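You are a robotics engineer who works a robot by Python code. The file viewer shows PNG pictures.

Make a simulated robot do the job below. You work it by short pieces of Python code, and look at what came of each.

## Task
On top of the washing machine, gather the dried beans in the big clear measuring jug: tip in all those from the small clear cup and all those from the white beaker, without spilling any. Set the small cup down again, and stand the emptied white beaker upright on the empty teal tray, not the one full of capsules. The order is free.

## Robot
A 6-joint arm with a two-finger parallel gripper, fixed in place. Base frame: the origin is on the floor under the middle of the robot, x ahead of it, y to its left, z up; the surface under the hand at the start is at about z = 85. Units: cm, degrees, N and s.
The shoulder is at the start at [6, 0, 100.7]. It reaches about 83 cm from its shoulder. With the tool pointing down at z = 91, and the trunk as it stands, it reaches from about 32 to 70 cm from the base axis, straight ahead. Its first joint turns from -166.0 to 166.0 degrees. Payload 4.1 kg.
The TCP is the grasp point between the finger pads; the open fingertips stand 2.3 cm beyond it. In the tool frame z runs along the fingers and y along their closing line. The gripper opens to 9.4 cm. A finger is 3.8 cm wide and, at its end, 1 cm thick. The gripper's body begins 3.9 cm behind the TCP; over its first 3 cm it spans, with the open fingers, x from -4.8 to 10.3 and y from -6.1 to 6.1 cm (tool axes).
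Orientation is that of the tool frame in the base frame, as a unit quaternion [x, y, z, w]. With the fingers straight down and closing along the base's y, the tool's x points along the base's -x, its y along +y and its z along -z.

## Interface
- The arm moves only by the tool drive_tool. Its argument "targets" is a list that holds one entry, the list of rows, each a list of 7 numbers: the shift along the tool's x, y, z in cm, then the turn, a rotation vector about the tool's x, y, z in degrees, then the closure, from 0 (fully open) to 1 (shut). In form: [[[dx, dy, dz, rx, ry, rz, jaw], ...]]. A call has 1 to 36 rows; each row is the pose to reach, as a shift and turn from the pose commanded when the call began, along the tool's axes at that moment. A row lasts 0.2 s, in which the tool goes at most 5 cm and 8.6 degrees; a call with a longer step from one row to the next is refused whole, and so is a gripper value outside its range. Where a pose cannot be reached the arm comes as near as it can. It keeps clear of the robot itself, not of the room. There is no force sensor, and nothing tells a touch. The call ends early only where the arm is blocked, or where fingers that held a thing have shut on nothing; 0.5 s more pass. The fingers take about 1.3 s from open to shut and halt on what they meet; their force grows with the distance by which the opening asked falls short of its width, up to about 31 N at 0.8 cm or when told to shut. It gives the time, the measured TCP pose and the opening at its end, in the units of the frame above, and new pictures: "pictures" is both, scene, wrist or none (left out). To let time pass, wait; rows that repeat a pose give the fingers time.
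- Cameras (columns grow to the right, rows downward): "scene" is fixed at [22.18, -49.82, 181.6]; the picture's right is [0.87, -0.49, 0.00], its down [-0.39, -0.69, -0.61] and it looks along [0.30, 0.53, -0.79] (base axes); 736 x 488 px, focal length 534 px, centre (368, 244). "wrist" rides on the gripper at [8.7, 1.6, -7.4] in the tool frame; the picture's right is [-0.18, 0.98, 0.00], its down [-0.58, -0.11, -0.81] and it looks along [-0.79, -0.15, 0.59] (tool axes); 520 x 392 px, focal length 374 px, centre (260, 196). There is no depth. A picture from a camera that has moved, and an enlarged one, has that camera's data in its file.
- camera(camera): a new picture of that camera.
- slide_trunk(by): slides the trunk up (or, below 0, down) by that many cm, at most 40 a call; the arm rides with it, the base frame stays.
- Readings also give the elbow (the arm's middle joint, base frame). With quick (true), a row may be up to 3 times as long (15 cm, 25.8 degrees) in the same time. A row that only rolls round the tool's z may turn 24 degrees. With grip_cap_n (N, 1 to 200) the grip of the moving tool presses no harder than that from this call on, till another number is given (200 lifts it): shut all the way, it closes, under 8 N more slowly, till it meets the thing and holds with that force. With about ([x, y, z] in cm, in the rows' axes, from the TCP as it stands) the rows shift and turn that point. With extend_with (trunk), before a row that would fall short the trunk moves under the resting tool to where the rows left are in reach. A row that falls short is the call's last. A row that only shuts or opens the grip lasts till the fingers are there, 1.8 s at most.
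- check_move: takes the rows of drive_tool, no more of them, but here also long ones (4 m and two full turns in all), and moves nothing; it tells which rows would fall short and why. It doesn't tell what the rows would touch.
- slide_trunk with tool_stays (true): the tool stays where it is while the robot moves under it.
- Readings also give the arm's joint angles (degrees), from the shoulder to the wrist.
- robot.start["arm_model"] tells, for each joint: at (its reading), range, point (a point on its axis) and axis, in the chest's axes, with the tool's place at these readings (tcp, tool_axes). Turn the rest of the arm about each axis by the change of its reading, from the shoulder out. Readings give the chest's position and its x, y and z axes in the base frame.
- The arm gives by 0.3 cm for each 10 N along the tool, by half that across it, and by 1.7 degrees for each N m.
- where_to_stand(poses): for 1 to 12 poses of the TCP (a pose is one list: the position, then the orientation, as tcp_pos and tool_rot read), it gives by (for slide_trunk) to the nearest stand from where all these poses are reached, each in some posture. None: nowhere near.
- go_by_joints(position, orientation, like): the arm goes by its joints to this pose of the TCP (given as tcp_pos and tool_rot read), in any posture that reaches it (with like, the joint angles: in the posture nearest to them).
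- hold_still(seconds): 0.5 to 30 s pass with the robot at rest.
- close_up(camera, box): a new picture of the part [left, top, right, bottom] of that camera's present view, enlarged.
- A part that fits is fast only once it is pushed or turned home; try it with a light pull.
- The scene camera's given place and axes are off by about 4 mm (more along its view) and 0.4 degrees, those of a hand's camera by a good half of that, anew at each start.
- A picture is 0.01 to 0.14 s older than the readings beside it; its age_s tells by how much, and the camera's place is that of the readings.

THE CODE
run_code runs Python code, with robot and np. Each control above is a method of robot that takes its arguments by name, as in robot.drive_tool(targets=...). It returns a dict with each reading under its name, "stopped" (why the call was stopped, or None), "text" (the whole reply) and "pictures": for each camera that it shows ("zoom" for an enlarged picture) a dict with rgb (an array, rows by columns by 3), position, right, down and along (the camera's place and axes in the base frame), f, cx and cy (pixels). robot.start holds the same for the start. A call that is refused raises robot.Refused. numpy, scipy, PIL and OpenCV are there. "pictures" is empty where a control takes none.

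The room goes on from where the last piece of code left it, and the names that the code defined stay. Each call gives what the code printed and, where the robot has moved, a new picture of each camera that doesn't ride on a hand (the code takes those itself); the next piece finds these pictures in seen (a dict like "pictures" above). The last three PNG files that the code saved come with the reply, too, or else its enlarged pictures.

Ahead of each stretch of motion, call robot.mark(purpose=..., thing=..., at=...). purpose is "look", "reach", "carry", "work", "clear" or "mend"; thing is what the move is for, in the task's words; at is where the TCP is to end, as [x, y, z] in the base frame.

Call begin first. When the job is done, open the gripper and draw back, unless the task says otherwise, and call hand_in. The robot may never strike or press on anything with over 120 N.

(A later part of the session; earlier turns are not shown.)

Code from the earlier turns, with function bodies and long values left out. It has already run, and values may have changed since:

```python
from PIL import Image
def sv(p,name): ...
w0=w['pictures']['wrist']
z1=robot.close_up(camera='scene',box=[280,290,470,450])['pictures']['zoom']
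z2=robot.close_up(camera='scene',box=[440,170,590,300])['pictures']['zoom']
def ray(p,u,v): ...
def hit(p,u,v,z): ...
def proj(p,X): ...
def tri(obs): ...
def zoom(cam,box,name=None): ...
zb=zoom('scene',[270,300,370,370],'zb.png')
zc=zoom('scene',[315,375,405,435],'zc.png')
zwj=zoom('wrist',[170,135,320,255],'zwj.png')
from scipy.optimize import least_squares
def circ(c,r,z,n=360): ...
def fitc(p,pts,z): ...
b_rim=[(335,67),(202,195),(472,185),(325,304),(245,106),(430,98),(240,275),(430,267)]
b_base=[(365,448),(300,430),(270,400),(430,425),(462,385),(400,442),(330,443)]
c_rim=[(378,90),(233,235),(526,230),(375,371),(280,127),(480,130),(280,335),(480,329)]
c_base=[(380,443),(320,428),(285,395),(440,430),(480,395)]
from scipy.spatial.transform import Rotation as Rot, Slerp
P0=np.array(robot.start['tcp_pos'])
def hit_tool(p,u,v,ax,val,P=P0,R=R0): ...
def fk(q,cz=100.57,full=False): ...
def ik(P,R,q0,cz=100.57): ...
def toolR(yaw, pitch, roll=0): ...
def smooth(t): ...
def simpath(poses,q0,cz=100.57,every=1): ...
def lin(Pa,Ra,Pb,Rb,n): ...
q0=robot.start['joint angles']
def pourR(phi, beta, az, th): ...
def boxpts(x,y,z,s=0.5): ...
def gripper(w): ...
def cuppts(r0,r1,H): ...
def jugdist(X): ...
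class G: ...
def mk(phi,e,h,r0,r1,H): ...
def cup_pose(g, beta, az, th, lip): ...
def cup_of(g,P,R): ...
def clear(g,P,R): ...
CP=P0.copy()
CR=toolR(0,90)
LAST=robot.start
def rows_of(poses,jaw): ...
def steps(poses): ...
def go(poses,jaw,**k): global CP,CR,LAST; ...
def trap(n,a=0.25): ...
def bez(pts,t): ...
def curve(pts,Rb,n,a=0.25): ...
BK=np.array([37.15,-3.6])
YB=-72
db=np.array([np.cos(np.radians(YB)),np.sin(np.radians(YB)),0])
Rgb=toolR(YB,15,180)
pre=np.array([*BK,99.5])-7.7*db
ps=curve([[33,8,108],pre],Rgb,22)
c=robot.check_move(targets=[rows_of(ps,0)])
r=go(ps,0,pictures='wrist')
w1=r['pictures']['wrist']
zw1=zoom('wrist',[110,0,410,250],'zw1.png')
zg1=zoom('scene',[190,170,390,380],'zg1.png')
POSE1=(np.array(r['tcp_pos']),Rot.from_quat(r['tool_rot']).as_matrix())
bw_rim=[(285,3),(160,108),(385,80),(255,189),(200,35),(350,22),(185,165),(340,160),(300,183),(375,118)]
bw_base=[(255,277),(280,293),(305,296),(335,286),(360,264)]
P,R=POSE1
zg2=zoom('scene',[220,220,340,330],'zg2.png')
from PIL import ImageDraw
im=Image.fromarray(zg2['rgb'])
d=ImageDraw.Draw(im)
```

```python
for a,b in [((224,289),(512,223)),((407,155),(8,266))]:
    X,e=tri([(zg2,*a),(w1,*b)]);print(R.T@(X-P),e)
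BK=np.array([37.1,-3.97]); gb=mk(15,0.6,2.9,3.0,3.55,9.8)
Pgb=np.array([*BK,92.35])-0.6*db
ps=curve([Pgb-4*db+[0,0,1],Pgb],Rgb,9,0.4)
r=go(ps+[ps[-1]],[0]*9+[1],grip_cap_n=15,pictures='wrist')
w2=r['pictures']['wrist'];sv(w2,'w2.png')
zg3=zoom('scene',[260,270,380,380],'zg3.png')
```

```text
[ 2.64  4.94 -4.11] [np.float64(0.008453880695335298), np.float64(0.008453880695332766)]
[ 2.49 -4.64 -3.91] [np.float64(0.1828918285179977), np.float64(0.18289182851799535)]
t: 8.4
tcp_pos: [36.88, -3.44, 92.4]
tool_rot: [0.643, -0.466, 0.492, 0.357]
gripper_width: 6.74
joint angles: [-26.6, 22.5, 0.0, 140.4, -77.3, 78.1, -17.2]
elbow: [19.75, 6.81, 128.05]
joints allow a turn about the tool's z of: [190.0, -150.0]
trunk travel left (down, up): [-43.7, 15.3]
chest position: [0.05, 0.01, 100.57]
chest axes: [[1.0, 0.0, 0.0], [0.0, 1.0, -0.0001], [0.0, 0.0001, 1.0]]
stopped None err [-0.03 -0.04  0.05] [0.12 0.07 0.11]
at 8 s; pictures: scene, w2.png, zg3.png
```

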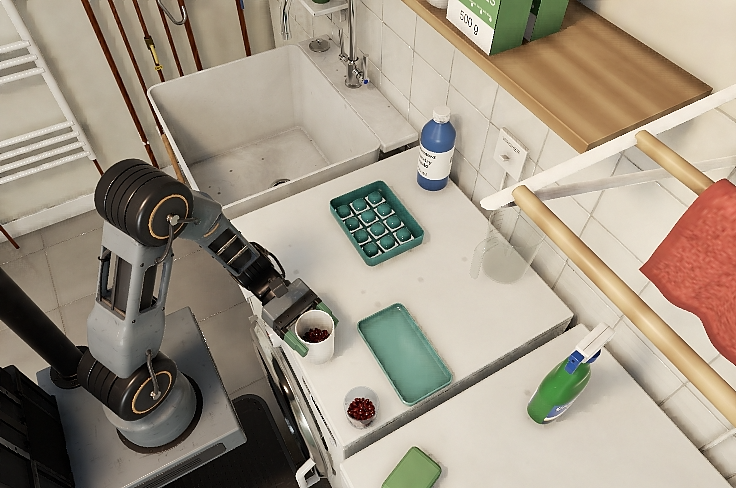

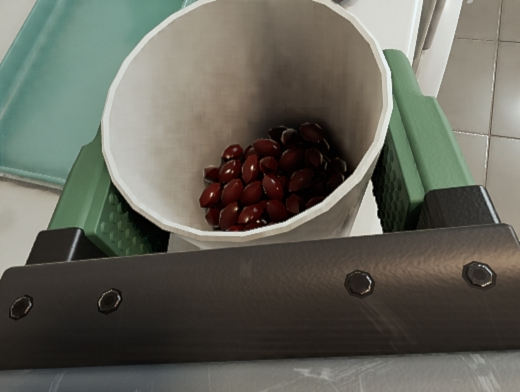

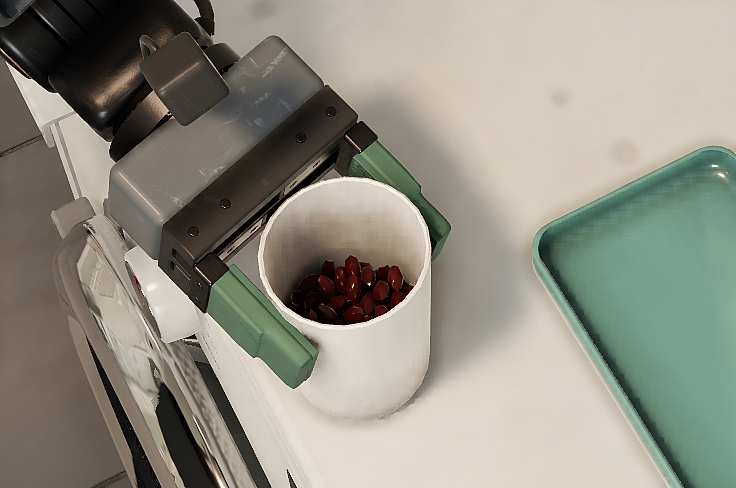

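```python
w2_rim=[(101,140),(118,70),(150,28),(355,22),(385,65),(392,105),(375,160),(330,210),(240,241),(170,232),(120,193)]
for z in (95,95.25,95.5): print(z,fitc(w2,w2_rim,z))
JUG=np.array([81.1,-5.4,100.3])
def pour_b(th):
    az=np.interp(th,[45,70,90,110,140],[60,72,81,87,92])
    hh=np.interp(th,[45,60,80,95,110,140],[6.2,4.7,3.2,2.5,2.4,2.8])
    off=np.interp(th,[45,80,110,140],[2.2,1.7,1.5,1.5])
    p=np.array([np.cos(np.radians(az)),np.sin(np.radians(az)),0])
    return cup_pose(gb,80,az,th,JUG-off*p+[0,0,hh])
Pp,Rp=pour_b(45)
def carry(g,beta,yaw0,az1,th1,ctrl,n,t0=0.5,a=0.3):
    out=[]
    for t in trap(n,a):
        az=yaw0+beta+(az1-yaw0-beta)*smooth(np.clip((t-0.05)/0.95,0,1))
        th=th1*smooth(np.clip((t-t0)/(1-t0),0,1))
        out.append((bez(ctrl,t),cup_pose(g,beta,az,th,[0,0,0])[1]))
    return out
pc=carry(gb,80,YB,60,45,[CP,CP+[0,0,15],[60,-11.5,111],Pp],30,t0=0.4)
print(steps(pc))
qs=simpath(pc,LAST['joint angles'],every=3)
for P,R in pc[15::2]: print(P,clear(gb,P,R))
pp=[pour_b(t) for t in range(45,145,10)]
simpath(pp,qs[-1])
for P,R in pp: print(P,clear(gb,P,R))
print(robot.check_move(targets=[rows_of(pc[1::2]+pp,1)])['text'])
```

```text
95 (array([37.12, -4.08,  3.69]), np.float64(0.08778574520399252))
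95.25 (array([37.01, -3.92,  3.57]), np.float64(0.08491692985173183))
95.5 (array([36.89, -3.76,  3.45]), np.float64(0.08204811465983441))
(np.float64(2.3636479831780286), np.float64(5.678296580102403))
0 [36.92 -3.4  92.52] [-27.  22. 140. -77.  78. -18.] 0.0 elb [ 20.   7. 128.] wr [32. 13. 97.]
3 [37.14 -3.48 94.81] [-26.  17. 141. -77.  79. -22.] 0.0 elb [ 18.   6. 129.] wr [32. 13. 99.]
6 [38.58 -3.96 98.72] [-24.  11. 139. -79.  79. -31.] 0.0 elb [ 14.   4. 131.] wr [ 33.  12. 103.]
9 [ 41.93  -5.01 102.55] [-20.   5. 136. -85.  75. -40.] 0.0 elb [ 12.   2. 131.] wr [ 34.  10. 107.]
12 [ 46.76  -6.39 105.42] [-14.   4. 132. -94.  65. -46.] 0.0 elb [ 12.   1. 132.] wr [ 37.   8. 110.]
15 [ 52.67  -7.89 107.34] [  -7.    6.  124. -102.   52.  -58.] 0.0 elb [ 13.   1. 131.] wr [ 41.   4. 112.]
18 [ 59.3   -9.3  108.34] [  -2.   13.  112. -104.   41.  -76.] 0.0 elb [ 17.   0. 130.] wr [ 46.   2. 114.]
21 [ 66.28 -10.4  108.47] [   1.   23.   97. -103.   35.  -97.] 0.0 elb [ 22.  -0. 128.] wr [ 53.  -0. 114.]
24 [ 72.56 -10.96 107.9 ] [   2.   34.   81.  -97.   31. -115.] 0.0 elb [ 27.  -1. 124.] wr [ 59.  -1. 113.]
27 [ 76.41 -11.04 107.2 ] [   2.   42.   69.  -91.   31. -125.] 0.0 elb [ 30.  -1. 121.] wr [ 62.  -2. 113.]
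29 [ 77.17 -11.02 107.03] [   2.   44.   66.  -89.   31. -127.] 0.0 elb [ 30.  -1. 121.] wr [ 63.  -2. 112.]
[ 52.67  -7.89 107.34] {'body': 18.9, 'box': 20.3, 'fing': 14.5, 'cam': 25.7, 'fl': 25.6, 'cup': 15.3, 'xmax': 56.9}
[ 57.04  -8.85 108.1 ] {'body': 15.7, 'box': 17.0, 'fing': 11.1, 'cam': 22.5, 'fl': 22.5, 'cup': 11.8, 'xmax': 61.5}
[ 61.61  -9.71 108.48] {'body': 12.2, 'box': 13.6, 'fing': 7.6, 'cam': 19.2, 'fl': 19.0, 'cup': 8.5, 'xmax': 66.3}
[ 66.28 -10.4  108.47] {'body': 8.7, 'box': 10.0, 'fing': 4.6, 'cam': 15.8, 'fl': 15.4, 'cup': 5.9, 'xmax': 71.1}
[ 70.66 -10.84 108.14] {'body': 5.4, 'box': 6.8, 'fing': 3.8, 'cam': 13.0, 'fl': 11.8, 'cup': 4.8, 'xmax': 75.5}
[ 74.17 -11.02 107.64] {'body': 3.7, 'box': 4.6, 'fing': 2.4, 'cam': 11.2, 'fl': 9.0, 'cup': 3.9, 'xmax': 79.1}
[ 76.41 -11.04 107.2 ] {'body': 3.2, 'box': 3.9, 'fing': 1.7, 'cam': 10.5, 'fl': 7.2, 'cup': 2.7, 'xmax': 81.3}
[ 77.17 -11.02 107.03] {'body': 3.0, 'box': 3.7, 'fing': 1.6, 'cam': 10.3, 'fl': 6.7, 'cup': 2.3, 'xmax': 82.1}
0 [ 77.17 -11.02 107.03] [   2.   44.   66.  -89.   31. -127.] 0.0 elb [ 30.  -1. 121.] wr [ 63.  -2. 112.]
1 [ 77.79 -11.06 106.83] [   2.   45.   66.  -92.   29. -135.] 0.0 elb [ 31.  -1. 120.] wr [ 63.  -2. 112.]
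2 [ 78.42 -10.9  106.71] [   2.   46.   65.  -97.   27. -142.] 0.0 elb [ 31.  -1. 120.] wr [ 64.  -2. 111.]
3 [ 79.03 -10.55 106.65] [   2.   46.   65. -104.   26. -146.] 0.0 elb [ 31.  -1. 119.] wr [ 64.  -2. 111.]
4 [ 79.57 -10.07 106.65] [   3.   47.   65. -113.   25. -148.] 0.0 elb [ 31.  -1. 119.] wr [ 64.  -3. 110.]
5 [ 79.97  -9.46 106.69] [   2.   47.   65. -122.   25. -149.] 0.0 elb [ 31.  -1. 119.] wr [ 64.  -2. 109.]
6 [ 80.25  -8.73 107.01] [   2.   48.   66. -131.   26. -151.] 0.0 elb [ 32.  -1. 119.] wr [ 64.  -2. 109.]
7 [ 80.41  -7.96 107.3 ] [   2.   48.   67. -139.   28. -153.] 0.0 elb [ 32.  -1. 119.] wr [ 64.  -2. 108.]
8 [ 80.49  -7.17 107.56] [   2.   48.   67. -146.   31. -157.] 0.0 elb [ 32.  -1. 119.] wr [ 64.  -2. 107.]
9 [ 80.53  -6.38 107.67] [   1.   49.   68. -152.   34. -160.] 0.0 elb [ 32.  -1. 118.] wr [ 64.  -1. 107.]
[ 77.17 -11.02 107.03] {'body': 3.0, 'box': 3.7, 'fing': 1.6, 'cam': 10.3, 'fl': 6.7, 'cup': 2.3, 'xmax': 82.1}
[ 77.79 -11.06 106.83] {'body': 2.5, 'box': 4.3, 'fing': 1.0, 'cam': 9.4, 'fl': 6.4, 'cup': 2.5, 'xmax': 82.7}
[ 78.42 -10.9  106.71] {'body': 2.6, 'box': 4.7, 'fing': 0.9, 'cam': 8.5, 'fl': 6.2, 'cup': 2.6, 'xmax': 83.3}
[ 79.03 -10.55 106.65] {'body': 2.3, 'box': 4.7, 'fing': 1.0, 'cam': 7.6, 'fl': 6.0, 'cup': 2.7, 'xmax': 83.8}
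[ 79.57 -10.07 106.65] {'body': 1.9, 'box': 4.7, 'fing': 1.2, 'cam': 6.8, 'fl': 5.6, 'cup': 2.8, 'xmax': 84.2}
[ 79.97  -9.46 106.69] {'body': 1.6, 'box': 4.9, 'fing': 1.4, 'cam': 5.5, 'fl': 4.9, 'cup': 3.1, 'xmax': 84.5}
[ 80.25  -8.73 107.01] {'body': 1.4, 'box': 5.3, 'fing': 1.9, 'cam': 4.2, 'fl': 4.3, 'cup': 3.6, 'xmax': 84.6}
[ 80.41  -7.96 107.3 ] {'body': 1.3, 'box': 5.8, 'fing': 1.9, 'cam': 3.2, 'fl': 3.7, 'cup': 4.2, 'xmax': 84.6}
[ 80.49  -7.17 107.56] {'body': 1.4, 'box': 6.4, 'fing': 2.0, 'cam': 2.3, 'fl': 3.1, 'cup': 4.6, 'xmax': 84.7}
[ 80.53  -6.38 107.67] {'body': 1.5, 'box': 6.9, 'fing': 2.1, 'cam': 1.9, 'fl': 2.5, 'cup': 4.7, 'xmax': 84.6}
every row is in reach
at 8 s; pictures: scene
```

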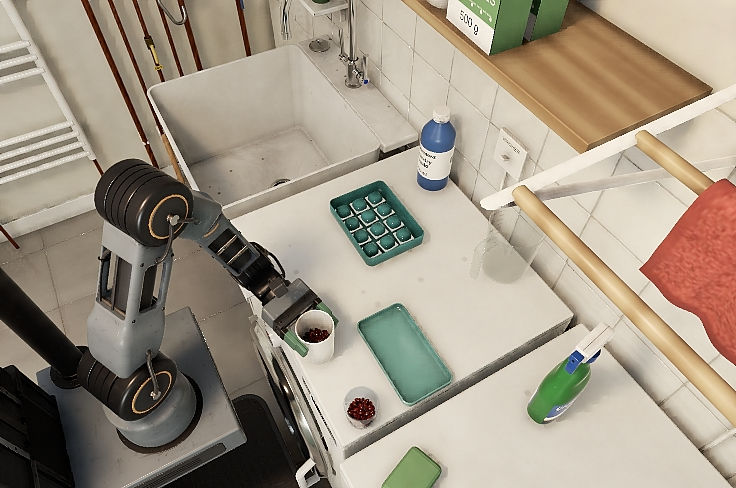

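```python
robot.mark(purpose='carry',thing='white beaker',at=[float(x) for x in Pp])
r=go(pc,1,pictures='wrist');w3=r['pictures']['wrist']
def overlay(p,name,g=None,scale=1,jug=True):
    im=Image.fromarray(p['rgb']).resize((p['rgb'].shape[1]*scale,p['rgb'].shape[0]*scale),Image.LANCZOS);d=ImageDraw.Draw(im)
    sets=[(circ(JUG,5.7,JUG[2],37),'red'),(circ(JUG,4.7,85.5,25),'blue')] if jug else []
    if g is not None:
        rim,C=cup_of(g,np.array(LAST['tcp_pos']),Rot.from_quat(LAST['tool_rot']).as_matrix());sets.append((circ([0,0],g.r1,0,25)@C.T+rim,'magenta'))
    for X,c in sets:
        for u,v in (proj(p,X))*scale: d.ellipse([u-1,v-1,u+1,v+1],fill=c)
    im.save(name)
overlay(w3,'w3.png',gb,2)
z3=zoom('scene',[440,170,590,300]);overlay(z3,'z3.png',gb)
```

```text
t: 14.8
tcp_pos: [77.11, -10.91, 107.02]
tool_rot: [0.802, 0.093, 0.451, 0.381]
gripper_width: 6.75
joint angles: [1.6, 43.7, 0.0, 66.5, -89.4, 30.3, -126.7]
elbow: [30.17, -0.81, 120.65]
joints allow a turn about the tool's z of: [300.0, -40.0]
trunk travel left (down, up): [-43.7, 15.3]
chest position: [0.07, -0.0, 100.56]
chest axes: [[1.0, 0.0, -0.0003], [0.0, 1.0, 0.0], [0.0003, 0.0, 1.0]]
stopped None err [-0.06  0.11 -0.01] [0.14 0.02 0.26]
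at 15 s; pictures: scene, w3.png, z3.png
```

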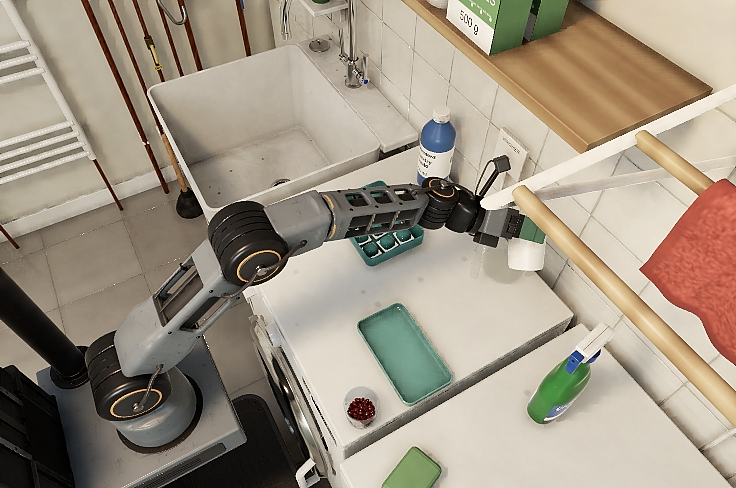

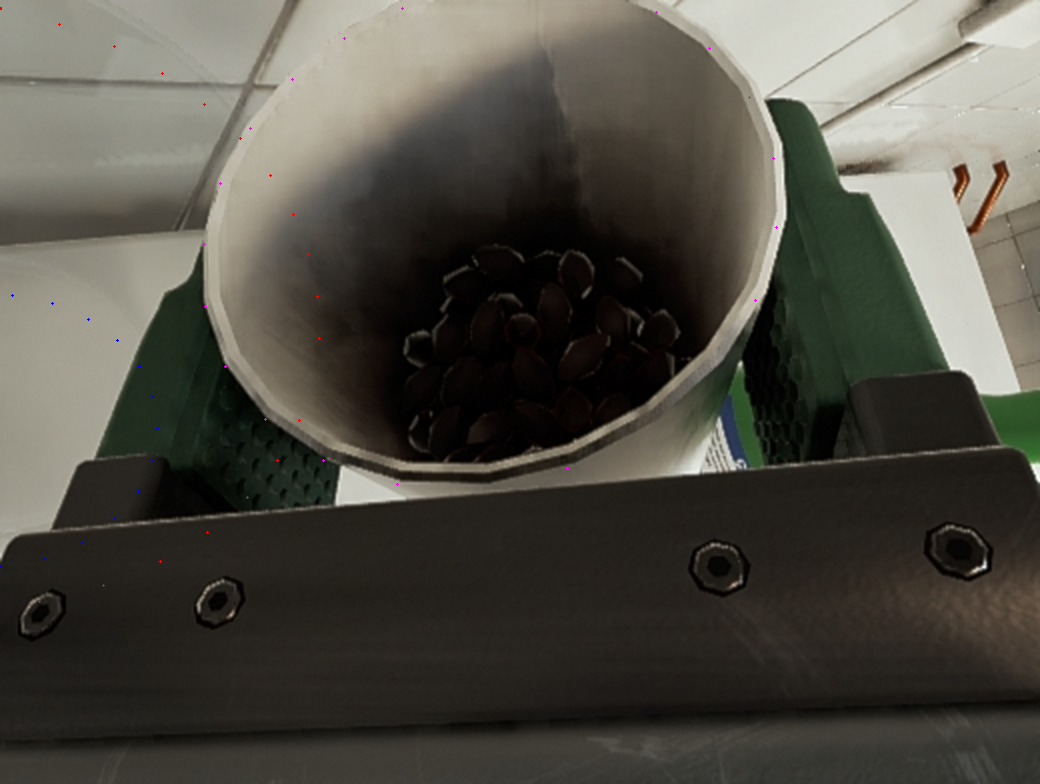

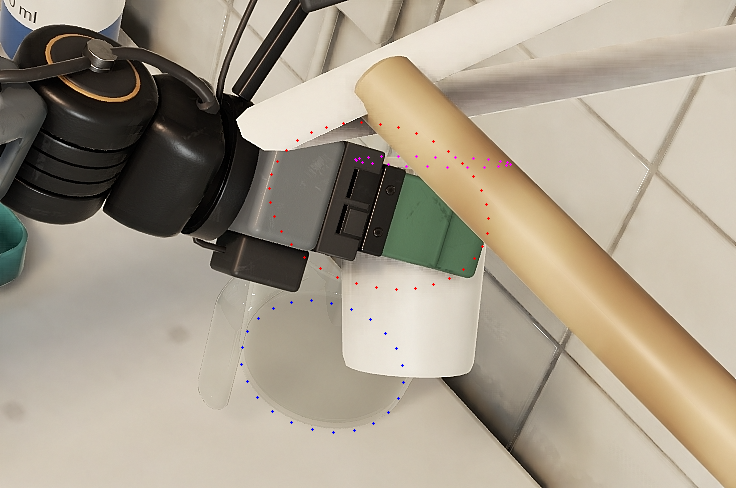

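```python
import cv2
def enh(p,name,scale=2,clip=4):
    g=cv2.cvtColor(p['rgb'],cv2.COLOR_RGB2GRAY);g=cv2.createCLAHE(clip,(4,4)).apply(g)
    Image.fromarray(cv2.resize(g,None,fx=scale,fy=scale,interpolation=cv2.INTER_CUBIC)).save(name)
zw3=zoom('wrist',[0,0,260,196]);enh(zw3,'e1.png');enh(zwj,'e2.png');enh(z2,'e3.png')
```

```text
at 15 s; pictures: e1.png, e2.png, e3.png
```

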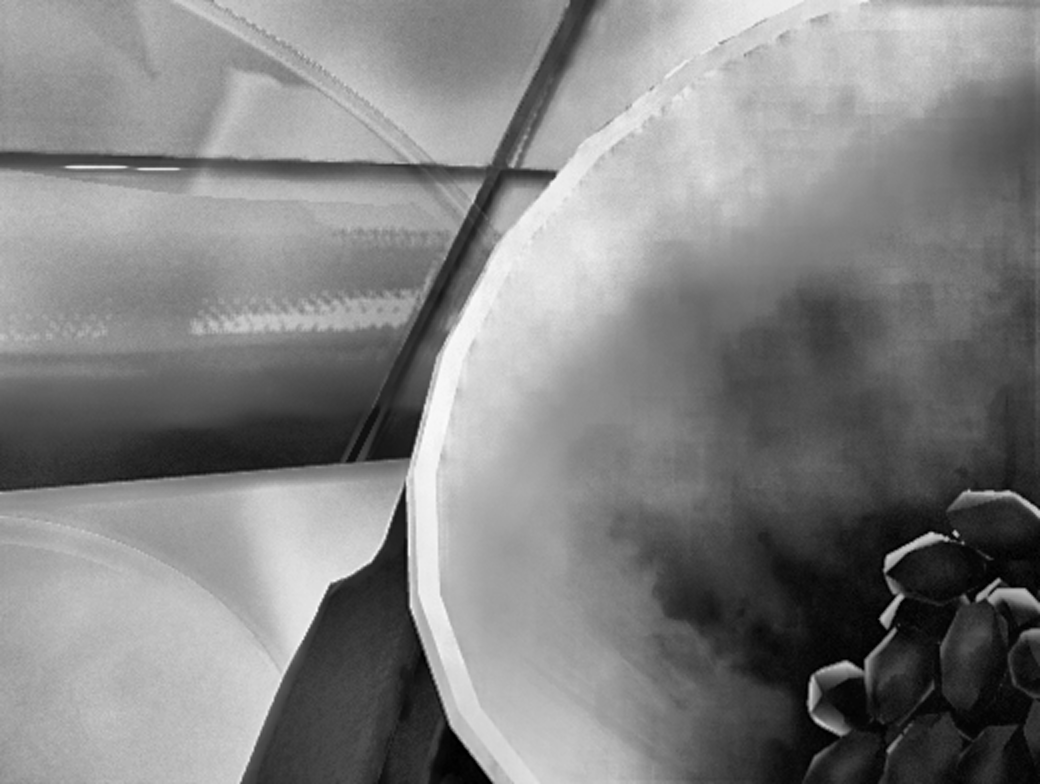

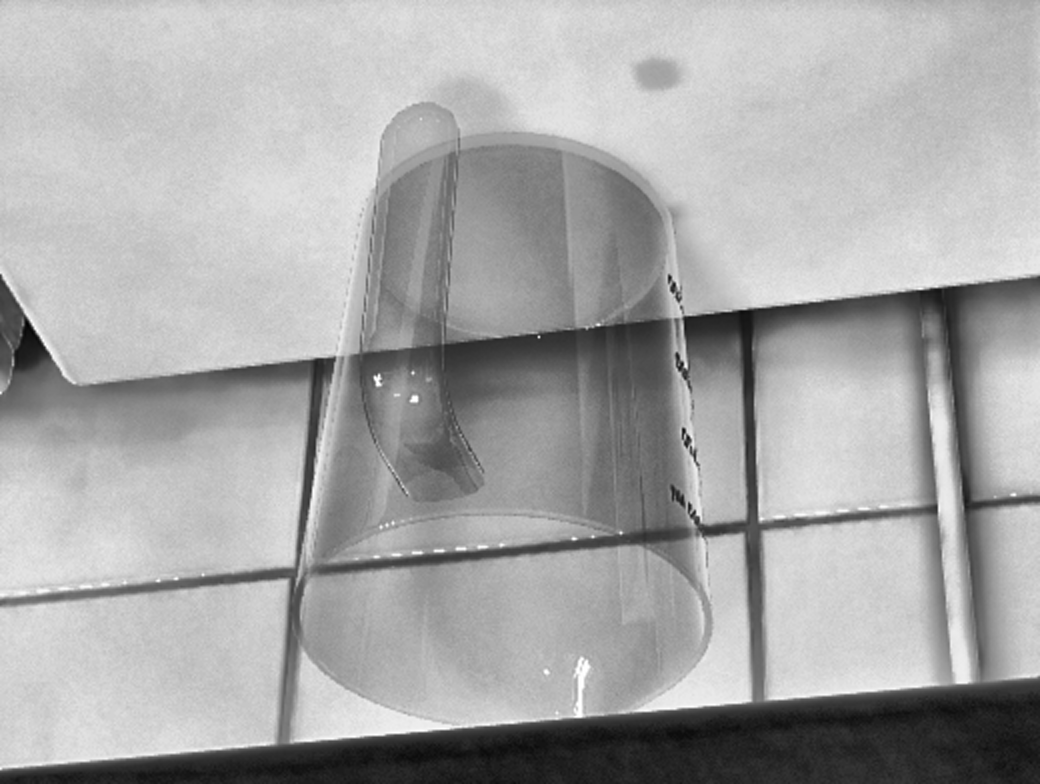

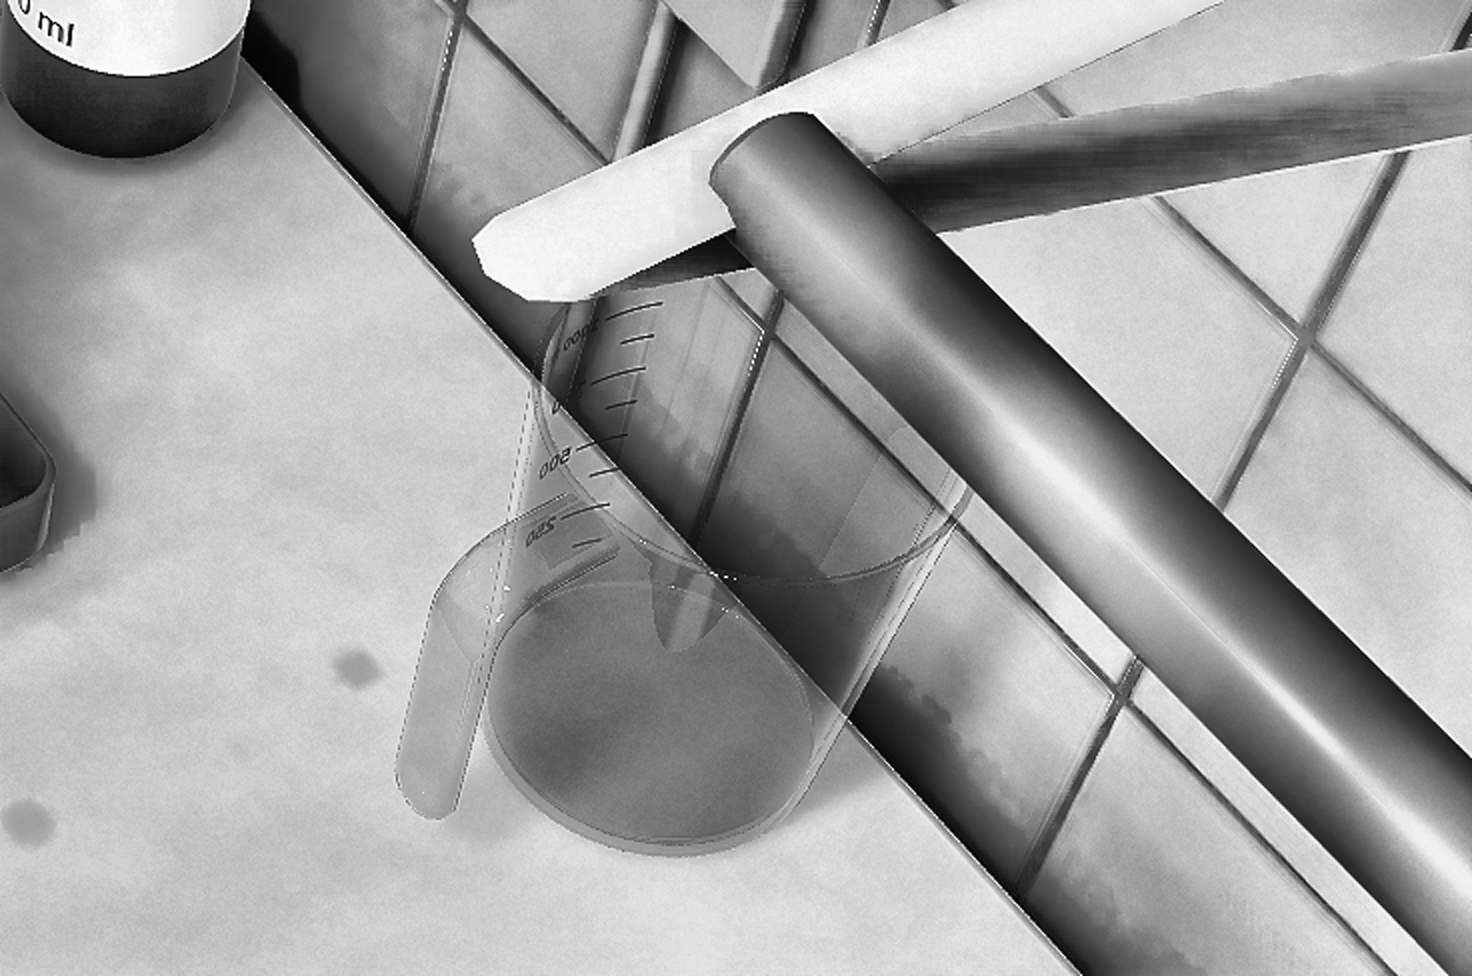

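```python
H=lambda L:[(u/2,v/2) for u,v in L]
rim3=H([(210,0),(300,53),(380,112),(440,168),(500,233)]);base3=H([(0,513),(100,534),(200,585),(280,665)])
rim0=H([(296,605),(320,562),(380,525),(490,509),(620,532),(690,580),(713,630),(690,680),(640,708),(400,712),(330,670)])
base0=H([(380,175),(460,136),(520,131),(600,148),(660,195)])
rimS=H([(533,380),(548,450),(590,512),(650,557),(720,580),(800,584),(880,567),(945,528)])
baseS=H([(483,710),(510,780),(570,830),(670,856),(760,838)])
def res(q):
    o=[]
    for p,rm,bs,w in ((zw3,rim3,base3,2),(zwj,rim0,base0,1),(z2,rimS,baseS,0.7)):
        o+=[w*(np.linalg.norm(hit(p,u,v,q[2])[:2]-q[:2])-q[3]) for u,v in rm]
        o+=[w*(np.linalg.norm(hit(p,u,v,q[5])[:2]-q[:2])-q[4]) for u,v in bs]
    return o
s=least_squares(res,[81,-5,100,5.7,4.7,85.4]);print(s.x,s.fun)
```

```text
[81.95 -5.37 99.87  6.14  5.22 85.64] [ 0.27  0.22  0.17  0.1   0.1   0.06  0.05 -0.02 -0.08 -0.23 -0.11  0.07
  0.01 -0.12 -0.3  -0.22 -0.08 -0.17 -0.33 -0.51  0.01  0.05  0.05  0.03
 -0.12  0.2   0.25  0.32  0.33  0.16 -0.09 -0.31 -0.44  0.13  0.17  0.08
 -0.15 -0.32]
at 15 s; pictures: none, as the robot has not moved
```

```python
def corr(p,e):
    M=np.array([p['right'],p['down'],p['along']]).T;M2=M@Rot.from_rotvec(np.radians(e[3:])).as_matrix()
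    q=dict(p);q['position']=p['position']+M@e[:3];q['right'],q['down'],q['along']=M2.T;return q
def res(x):
    es,ew=x[:6],x[6:12];j=x[12:17];T=x[17];b=x[18:23];t1=x[23:26];t2=np.array([x[23],x[26],x[25]]);sp=np.array([*x[27:29],T])
    o=list(es/[.4,.4,.6,.4,.4,.4])+list(ew/[.22,.22,.3,.22,.22,.22])
    def cc(p,e,pts,c,r,z,s): 
        p=corr(p,e);return [(np.linalg.norm(hit(p,u,v,z)[:2]-c)-r)/s for u,v in pts]
    for p,e,rm,bs in ((zw3,ew,rim3,base3),(zwj,ew,rim0,base0),(z2,es,rimS,baseS)):
        o+=cc(p,e,rm,j[:2],j[3],j[2],.1)+cc(p,e,bs,j[:2],j[4],T,.1)
    for p,e,rm,bs in ((zb,es,b_rim,b_base),(zw1,ew,bw_rim,bw_base)):
        o+=cc(p,e,rm,b[:2],b[3],b[2],.07)+cc(p,e,bs,b[:2],b[4],T,.1)
    def pt(p,e,uv,X,s):
        p=corr(p,e);return list(np.cross(X-p['position'],ray(p,*uv))/s)
    o+=pt(zw3,ew,(250,84),t1,.1)+pt(zwj,ew,(149,286),t1,.1)+pt(z2,es,(561,348),t1,.1)
    o+=pt(zwj,ew,(376.5,263),t2,.1)+pt(z2,es,(385,165),t2,.1)
    o+=pt(zwj,ew,(328.5,37),sp,.1)+pt(z2,es,(179,334),sp,.1)
    return np.array(o)
s=least_squares(res,np.r_[np.zeros(12),81.5,-5.4,100,5.8,4.8,85.4,37.1,-4,95.2,3.55,3,89,-14,92.5,1,75,.4]);x=s.x
ES,EW=x[:6],x[6:12]
print(ES,EW,'jug',x[12:17],'T',x[17],'beaker',x[18:23],x[23:]);print(s.fun)
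```

```text
[ 0.38 -0.25 -1.3  -0.15  0.03  0.15] [-0.08  0.07  0.23  0.03 -0.06 -0.15] jug [82.15 -5.54 99.65  5.96  4.99] T 85.27550756184232 beaker [37.26 -3.93 95.08  3.55  3.01] [ 89.97 -14.57  91.98   0.74  75.66   0.12]
[ 0.95 -0.62 -2.17 -0.36  0.08  0.38 -0.34  0.31  0.78  0.14 -0.26 -0.67
  0.16 -0.03 -0.13 -0.33 -0.11  0.3   0.14 -0.05  0.19 -0.65 -0.19  1.07
  0.28 -0.68 -1.85 -0.3   1.77  1.42  0.26 -2.16  1.29  0.38  0.11  0.07
 -0.35 -0.53 -0.33  1.09  2.12  1.15 -0.51 -1.12 -0.39 -1.18 -0.42 -0.35
 -0.56  0.44  0.6   0.41  0.44 -0.6  -0.14 -0.49  0.38 -0.04  0.03 -0.3
  0.08  0.37  0.33  0.47 -0.42  0.42 -0.31  0.3   0.02 -0.31 -0.43  0.
 -0.39  0.62 -0.47 -0.49 -0.04  0.13 -0.34  0.18 -0.07 -0.4   0.14 -0.05
  0.23 -0.19  0.1   0.23  0.17 -0.12  0.37 -0.25  0.35 -0.38  0.04 -0.14
  0.36 -0.21  0.31 -0.34 -0.  ]
at 15 s; pictures: none, as the robot has not moved
```

```python
old=JUG.copy();JUG=np.array([82.05,-5.5,100.0]);JR=5.9
def prof(th0,th1,n,kn,kv):
    v=np.interp((np.arange(n)+.5)/n,kn,kv);return th0+(th1-th0)*np.cumsum(v)/v.sum()
ths=prof(45,130,36,[0,.08,.17,.28,.75,.9,1],[1,4.5,4,1.8,1.9,3,0.6]);print(ths)
pp=[]
for i,t in enumerate(ths):
    P,R=pour_b(t);pp.append((P+(old-JUG)*(1-smooth(min(1,(i+1)/6))),R))
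print(steps(pp))
robot.mark(purpose='work',thing='white beaker: tip its beans into the big clear measuring jug',at=[float(x) for x in pp[-1][0]])
r=go(pp,1,pictures='wrist');w4=r['pictures']['wrist'];overlay(w4,'w4.png',gb,2,False)
z4=zoom('scene',[440,170,590,300],'z4.png')
```

```text
[ 46.62  49.47  53.54  57.99  62.27  66.4   70.23  73.49  76.19  78.33
  80.15  81.97  83.8   85.64  87.48  89.33  91.18  93.04  94.91  96.78
  98.66 100.54 102.43 104.33 106.23 108.13 110.05 112.07 114.29 116.72
 119.36 122.2  125.16 127.44 129.06 130.  ]
(np.float64(0.5387961478172446), np.float64(4.927711690484578))
t: 22.5
tcp_pos: [81.3, -6.82, 107.31]
tool_rot: [0.383, 0.579, 0.195, 0.693]
gripper_width: 6.71
joint angles: [1.5, 50.6, 0.0, 64.4, -147.8, 31.3, -159.7]
elbow: [32.46, -0.44, 117.98]
joints allow a turn about the tool's z of: [330.0, -10.0]
trunk travel left (down, up): [-43.7, 15.3]
chest position: [0.06, -0.0, 100.57]
chest axes: [[1.0, 0.0, -0.0001], [0.0, 1.0, 0.0], [0.0001, 0.0, 1.0]]
stopped None err [-0.17  0.06 -0.02] [ 0.2   0.03 -0.26]
at 23 s; pictures: scene, w4.png, z4.png
```

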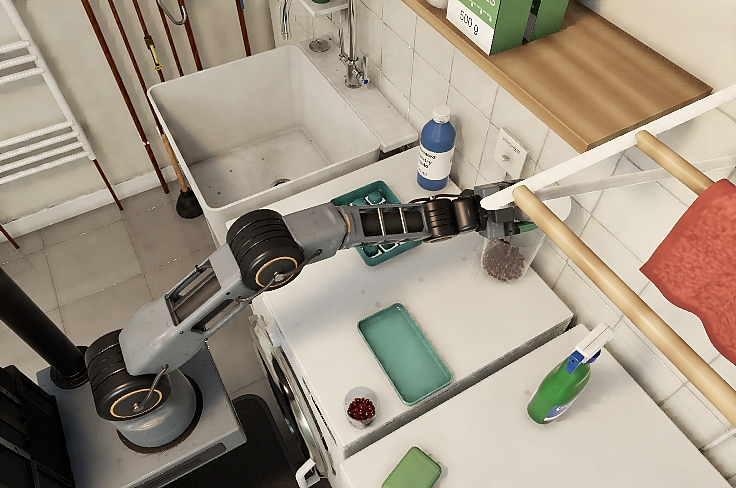

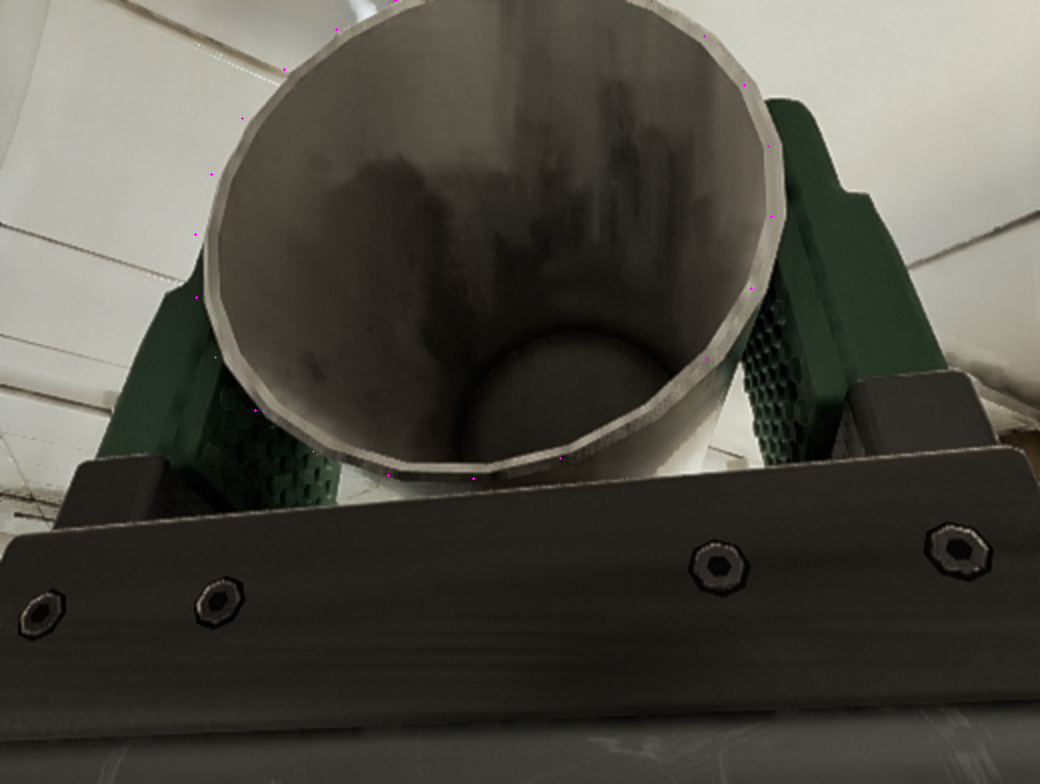

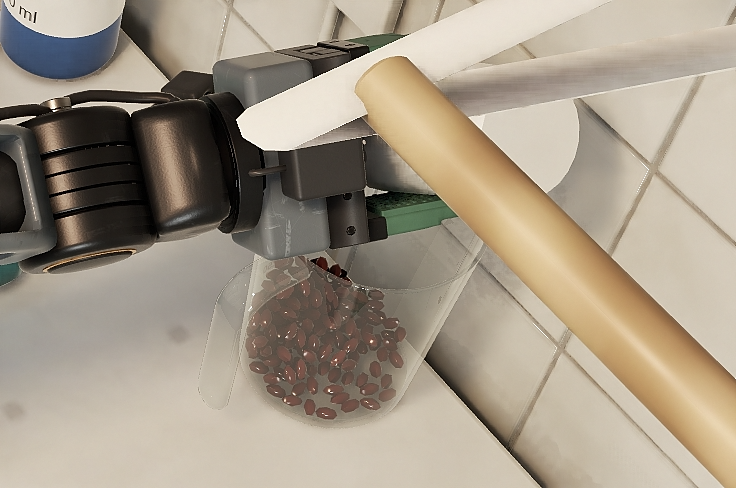

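```python
zt=zoom('scene',[335,295,475,412],'zt.png')
z1c=corr(z1,ES);w0c=corr(w0,EW);w1c=corr(w1,EW)
for z in (86.5,87,87.5):
    print(z,'scene',[hit(z1c,u,v,z)[:2] for u,v in [(375,66),(530,152),(540,320),(385,226)]])
    print('   w0',[hit(w0c,u,v,z)[:2] for u,v in [(213,35),(165,80),(84,58),(135,9)]],'w1',[hit(w1c,u,v,z)[:2] for u,v in [(145,129),(80,55),(188,95)]])
zcc=corr(zc,ES)
print(fitc(zcc,c_base,85.3))
for z in (90.5,91,91.5,92): print(z,fitc(zcc,c_rim,z))
```

```text
86.5 scene [array([51.38, -2.56]), array([ 56.98, -13.15]), array([ 51.23, -22.99]), array([ 46.08, -12.98])]
   w0 [array([51.11, -3.13]), array([ 56.94, -12.6 ]), array([ 51.11, -22.87]), array([ 45.71, -12.21])] w1 [array([48.25, -3.18]), array([57.29, -9.22]), array([45.82, -6.67])]
87 scene [array([51.23, -2.81]), array([ 56.8 , -13.35]), array([ 51.08, -23.13]), array([ 45.96, -13.17])]
   w0 [array([50.83, -3.01]), array([ 56.6 , -12.39]), array([ 50.84, -22.55]), array([ 45.49, -11.99])] w1 [array([47.89, -2.95]), array([56.74, -8.85]), array([45.51, -6.35])]
87.5 scene [array([51.07, -3.06]), array([ 56.62, -13.54]), array([ 50.93, -23.28]), array([ 45.84, -13.37])]
   w0 [array([50.56, -2.89]), array([ 56.27, -12.17]), array([ 50.56, -22.23]), array([ 45.26, -11.78])] w1 [array([47.53, -2.71]), array([56.18, -8.48]), array([45.2 , -6.04])]
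(array([ 38.31, -19.47,   2.76]), np.float64(0.020604587126257012))
90.5 (array([ 38.38, -19.25,   3.16]), np.float64(0.05498786891051921))
91 (array([ 38.29, -19.42,   3.14]), np.float64(0.05468993888908935))
91.5 (array([ 38.2 , -19.59,   3.13]), np.float64(0.05439200890183837))
92 (array([ 38.12, -19.76,   3.11]), np.float64(0.05409407889045159))
at 23 s; pictures: zt.png
```

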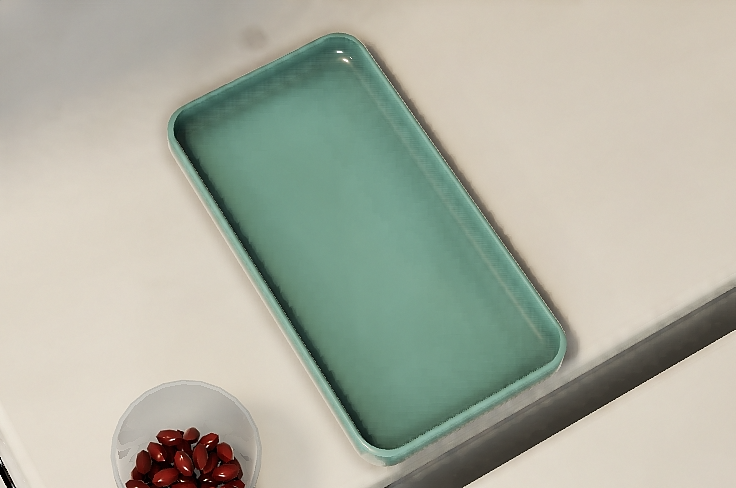

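```python
def back(g,beta,az0,th0,yaw1,ctrl,n,tth=0.62,a=0.3):
    out=[];tt=trap(n,a);m=int(n*tth);rr=np.r_[trap(m,0.25),np.ones(n-m)];m2=int(n*0.88);ra=np.r_[trap(m2,0.15),np.ones(n-m2)]
    for t,u,v in zip(tt,rr,ra):
        out.append((bez(ctrl,t),cup_pose(g,beta,az0+(yaw1+beta-az0)*v,th0*(1-u),[0,0,0])[1]))
    return out
TR=np.array([51.3,-12.7]);YT=-45;dt=np.array([np.cos(np.radians(YT)),np.sin(np.radians(YT)),0])
Pt=np.array([*TR,92.6])-0.6*dt
pb=back(gb,80,90.3,130,YT,[CP,CP+[-3,-1,5],[56,-12,108],Pt+[0,0,10],Pt+[0,0,3],Pt],36)
print(steps(pb));qs=simpath(pb,LAST['joint angles'],every=2)
for P,R in pb[:20:2]: print(P,clear(gb,P,R))
print(robot.check_move(targets=[rows_of(pb,1)])['text'])
```

```text
(np.float64(2.103144605894165), np.float64(7.483369161922193))
0 [ 81.43  -6.89 107.39] [   1.   51.   64. -147.   31. -160.] 0.0 elb [ 32.  -1. 118.] wr [ 65.  -1. 107.]
2 [ 81.03  -7.01 107.85] [   1.   49.   64. -138.   30. -161.] 0.0 elb [ 32.  -0. 118.] wr [ 64.  -1. 108.]
4 [ 79.88  -7.29 108.54] [   0.   47.   66. -125.   29. -160.] 0.0 elb [ 31.  -0. 119.] wr [ 64.  -0. 110.]
6 [ 77.64  -7.78 109.1 ] [   0.   42.   71. -115.   29. -154.] 0.0 elb [ 29.  -0. 122.] wr [ 62.  -0. 112.]
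8 [ 74.3   -8.45 109.24] [   0.   35.   80. -112.   29. -142.] 0.0 elb [ 27.  -0. 124.] wr [ 59.  -0. 113.]
10 [ 70.32  -9.2  108.87] [   1.   28.   90. -113.   28. -125.] 0.0 elb [ 24.  -0. 126.] wr [ 55.  -1. 113.]
12 [ 66.28  -9.92 108.04] [   3.   22.  101. -118.   28. -104.] 0.0 elb [ 21.  -1. 128.] wr [ 51.  -2. 113.]
14 [ 62.5  -10.57 106.84] [   4.   17.  110. -126.   28.  -81.] 0.0 elb [ 18.  -1. 129.] wr [ 48.  -3. 112.]
16 [ 59.19 -11.11 105.37] [   5.   13.  118. -136.   30.  -56.] 0.0 elb [ 17.  -1. 130.] wr [ 44.  -4. 111.]
18 [ 56.45 -11.53 103.69] [   6.   11.  125. -144.   34.  -34.] 0.0 elb [ 16.  -1. 131.] wr [ 41.  -4. 109.]
20 [ 54.32 -11.84 101.88] [   6.   11.  130. -145.   40.  -23.] 0.0 elb [ 16.  -1. 131.] wr [ 39.  -4. 107.]
22 [ 52.78 -12.05 100.  ] [   5.   13.  133. -142.   46.  -21.] 0.0 elb [ 16.  -1. 130.] wr [ 38.  -3. 105.]
24 [ 51.78 -12.18  98.12] [   4.   15.  134. -137.   50.  -21.] 0.0 elb [ 18.  -1. 130.] wr [ 38.  -2. 103.]
26 [ 51.21 -12.24  96.33] [   2.   18.  134. -133.   54.  -21.] 0.0 elb [ 19.  -0. 129.] wr [ 38.  -1. 101.]
28 [ 50.96 -12.27  94.8 ] [   1.   22.  133. -129.   58.  -20.] 0.0 elb [ 21.  -0. 128.] wr [39. -0. 99.]
30 [ 50.89 -12.27  93.67] [   0.   24.  133. -128.   59.  -19.] 0.0 elb [ 22.  -0. 128.] wr [39. -0. 98.]
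32 [ 50.88 -12.28  92.96] [   0.   25.  132. -128.   60.  -18.] 0.0 elb [ 23.  -0. 127.] wr [39. -0. 98.]
34 [ 50.88 -12.28  92.64] [   0.   26.  132. -129.   60.  -18.] 0.0 elb [ 23.  -0. 127.] wr [39. -0. 97.]
35 [ 50.88 -12.28  92.6 ] [   0.   26.  132. -129.   60.  -18.] 0.0 elb [ 23.  -0. 127.] wr [39. -0. 97.]
[ 81.43  -6.89 107.39] {'body': 1.5, 'box': 6.6, 'fing': 2.1, 'cam': 2.0, 'fl': 3.0, 'cup': 4.8, 'xmax': 85.6}
[ 81.03  -7.01 107.85] {'body': 2.0, 'box': 6.8, 'fing': 2.6, 'cam': 3.3, 'fl': 4.3, 'cup': 5.1, 'xmax': 85.3}
[ 79.88  -7.29 108.54] {'body': 3.0, 'box': 7.2, 'fing': 3.5, 'cam': 6.1, 'fl': 6.5, 'cup': 5.4, 'xmax': 84.3}
[ 77.64  -7.78 109.1 ] {'body': 4.6, 'box': 7.6, 'fing': 4.1, 'cam': 9.3, 'fl': 8.8, 'cup': 5.6, 'xmax': 82.2}
[ 74.3   -8.45 109.24] {'body': 5.6, 'box': 7.8, 'fing': 4.2, 'cam': 11.5, 'fl': 11.3, 'cup': 6.0, 'xmax': 79.0}
[ 70.32  -9.2  108.87] {'body': 7.5, 'box': 9.2, 'fing': 4.4, 'cam': 13.8, 'fl': 14.1, 'cup': 6.0, 'xmax': 75.1}
[ 66.28  -9.92 108.04] {'body': 10.0, 'box': 11.5, 'fing': 5.3, 'cam': 16.4, 'fl': 16.9, 'cup': 6.7, 'xmax': 71.1}
[ 62.5  -10.57 106.84] {'body': 12.6, 'box': 14.1, 'fing': 7.4, 'cam': 18.5, 'fl': 19.6, 'cup': 8.4, 'xmax': 67.3}
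[ 59.19 -11.11 105.37] {'body': 15.0, 'box': 16.4, 'fing': 9.7, 'cam': 20.6, 'fl': 22.0, 'cup': 10.5, 'xmax': 63.8}
[ 56.45 -11.53 103.69] {'body': 17.1, 'box': 18.4, 'fing': 11.7, 'cam': 22.4, 'fl': 24.0, 'cup': 12.5, 'xmax': 60.8}
every row is in reach
at 23 s; pictures: scene
```

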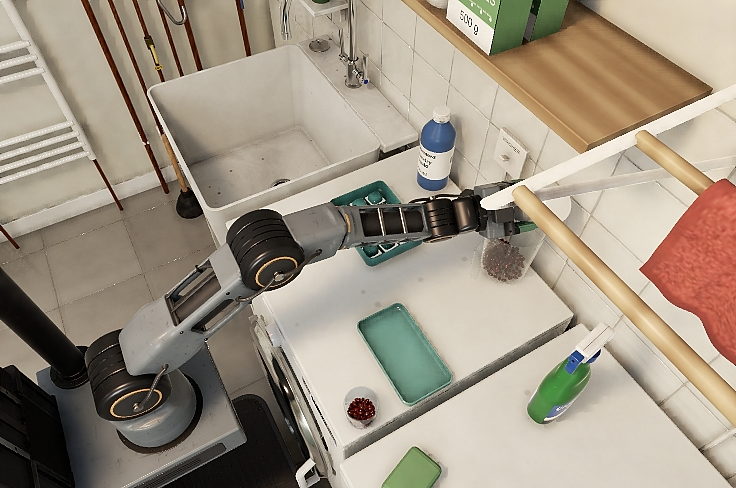

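```python
robot.mark(purpose='carry',thing='white beaker onto the empty teal tray',at=[float(x) for x in Pt])
r=go(pb,1,pictures='wrist');w5=r['pictures']['wrist'];overlay(w5,'w5.png',gb,2,False)
z5=zoom('scene',[325,280,485,412],'z5.png');z5j=zoom('scene',[400,150,620,330],'z5j.png')
```

```text
t: 29.8
tcp_pos: [50.75, -12.36, 92.79]
tool_rot: [0.732, -0.302, 0.564, 0.233]
gripper_width: 6.71
joint angles: [0.4, 25.7, 0.0, 132.5, -128.8, 60.4, -17.4]
elbow: [22.8, 0.18, 127.17]
joints allow a turn about the tool's z of: [190.0, -150.0]
trunk travel left (down, up): [-43.7, 15.3]
chest position: [0.03, 0.01, 100.58]
chest axes: [[1.0, 0.0, 0.0003], [0.0, 1.0, -0.0001], [-0.0003, 0.0001, 1.0]]
stopped None err [-0.13 -0.08  0.19] [-0.19 -0.15  0.14]
at 30 s; pictures: scene, w5.png, z5.png, z5j.png
```

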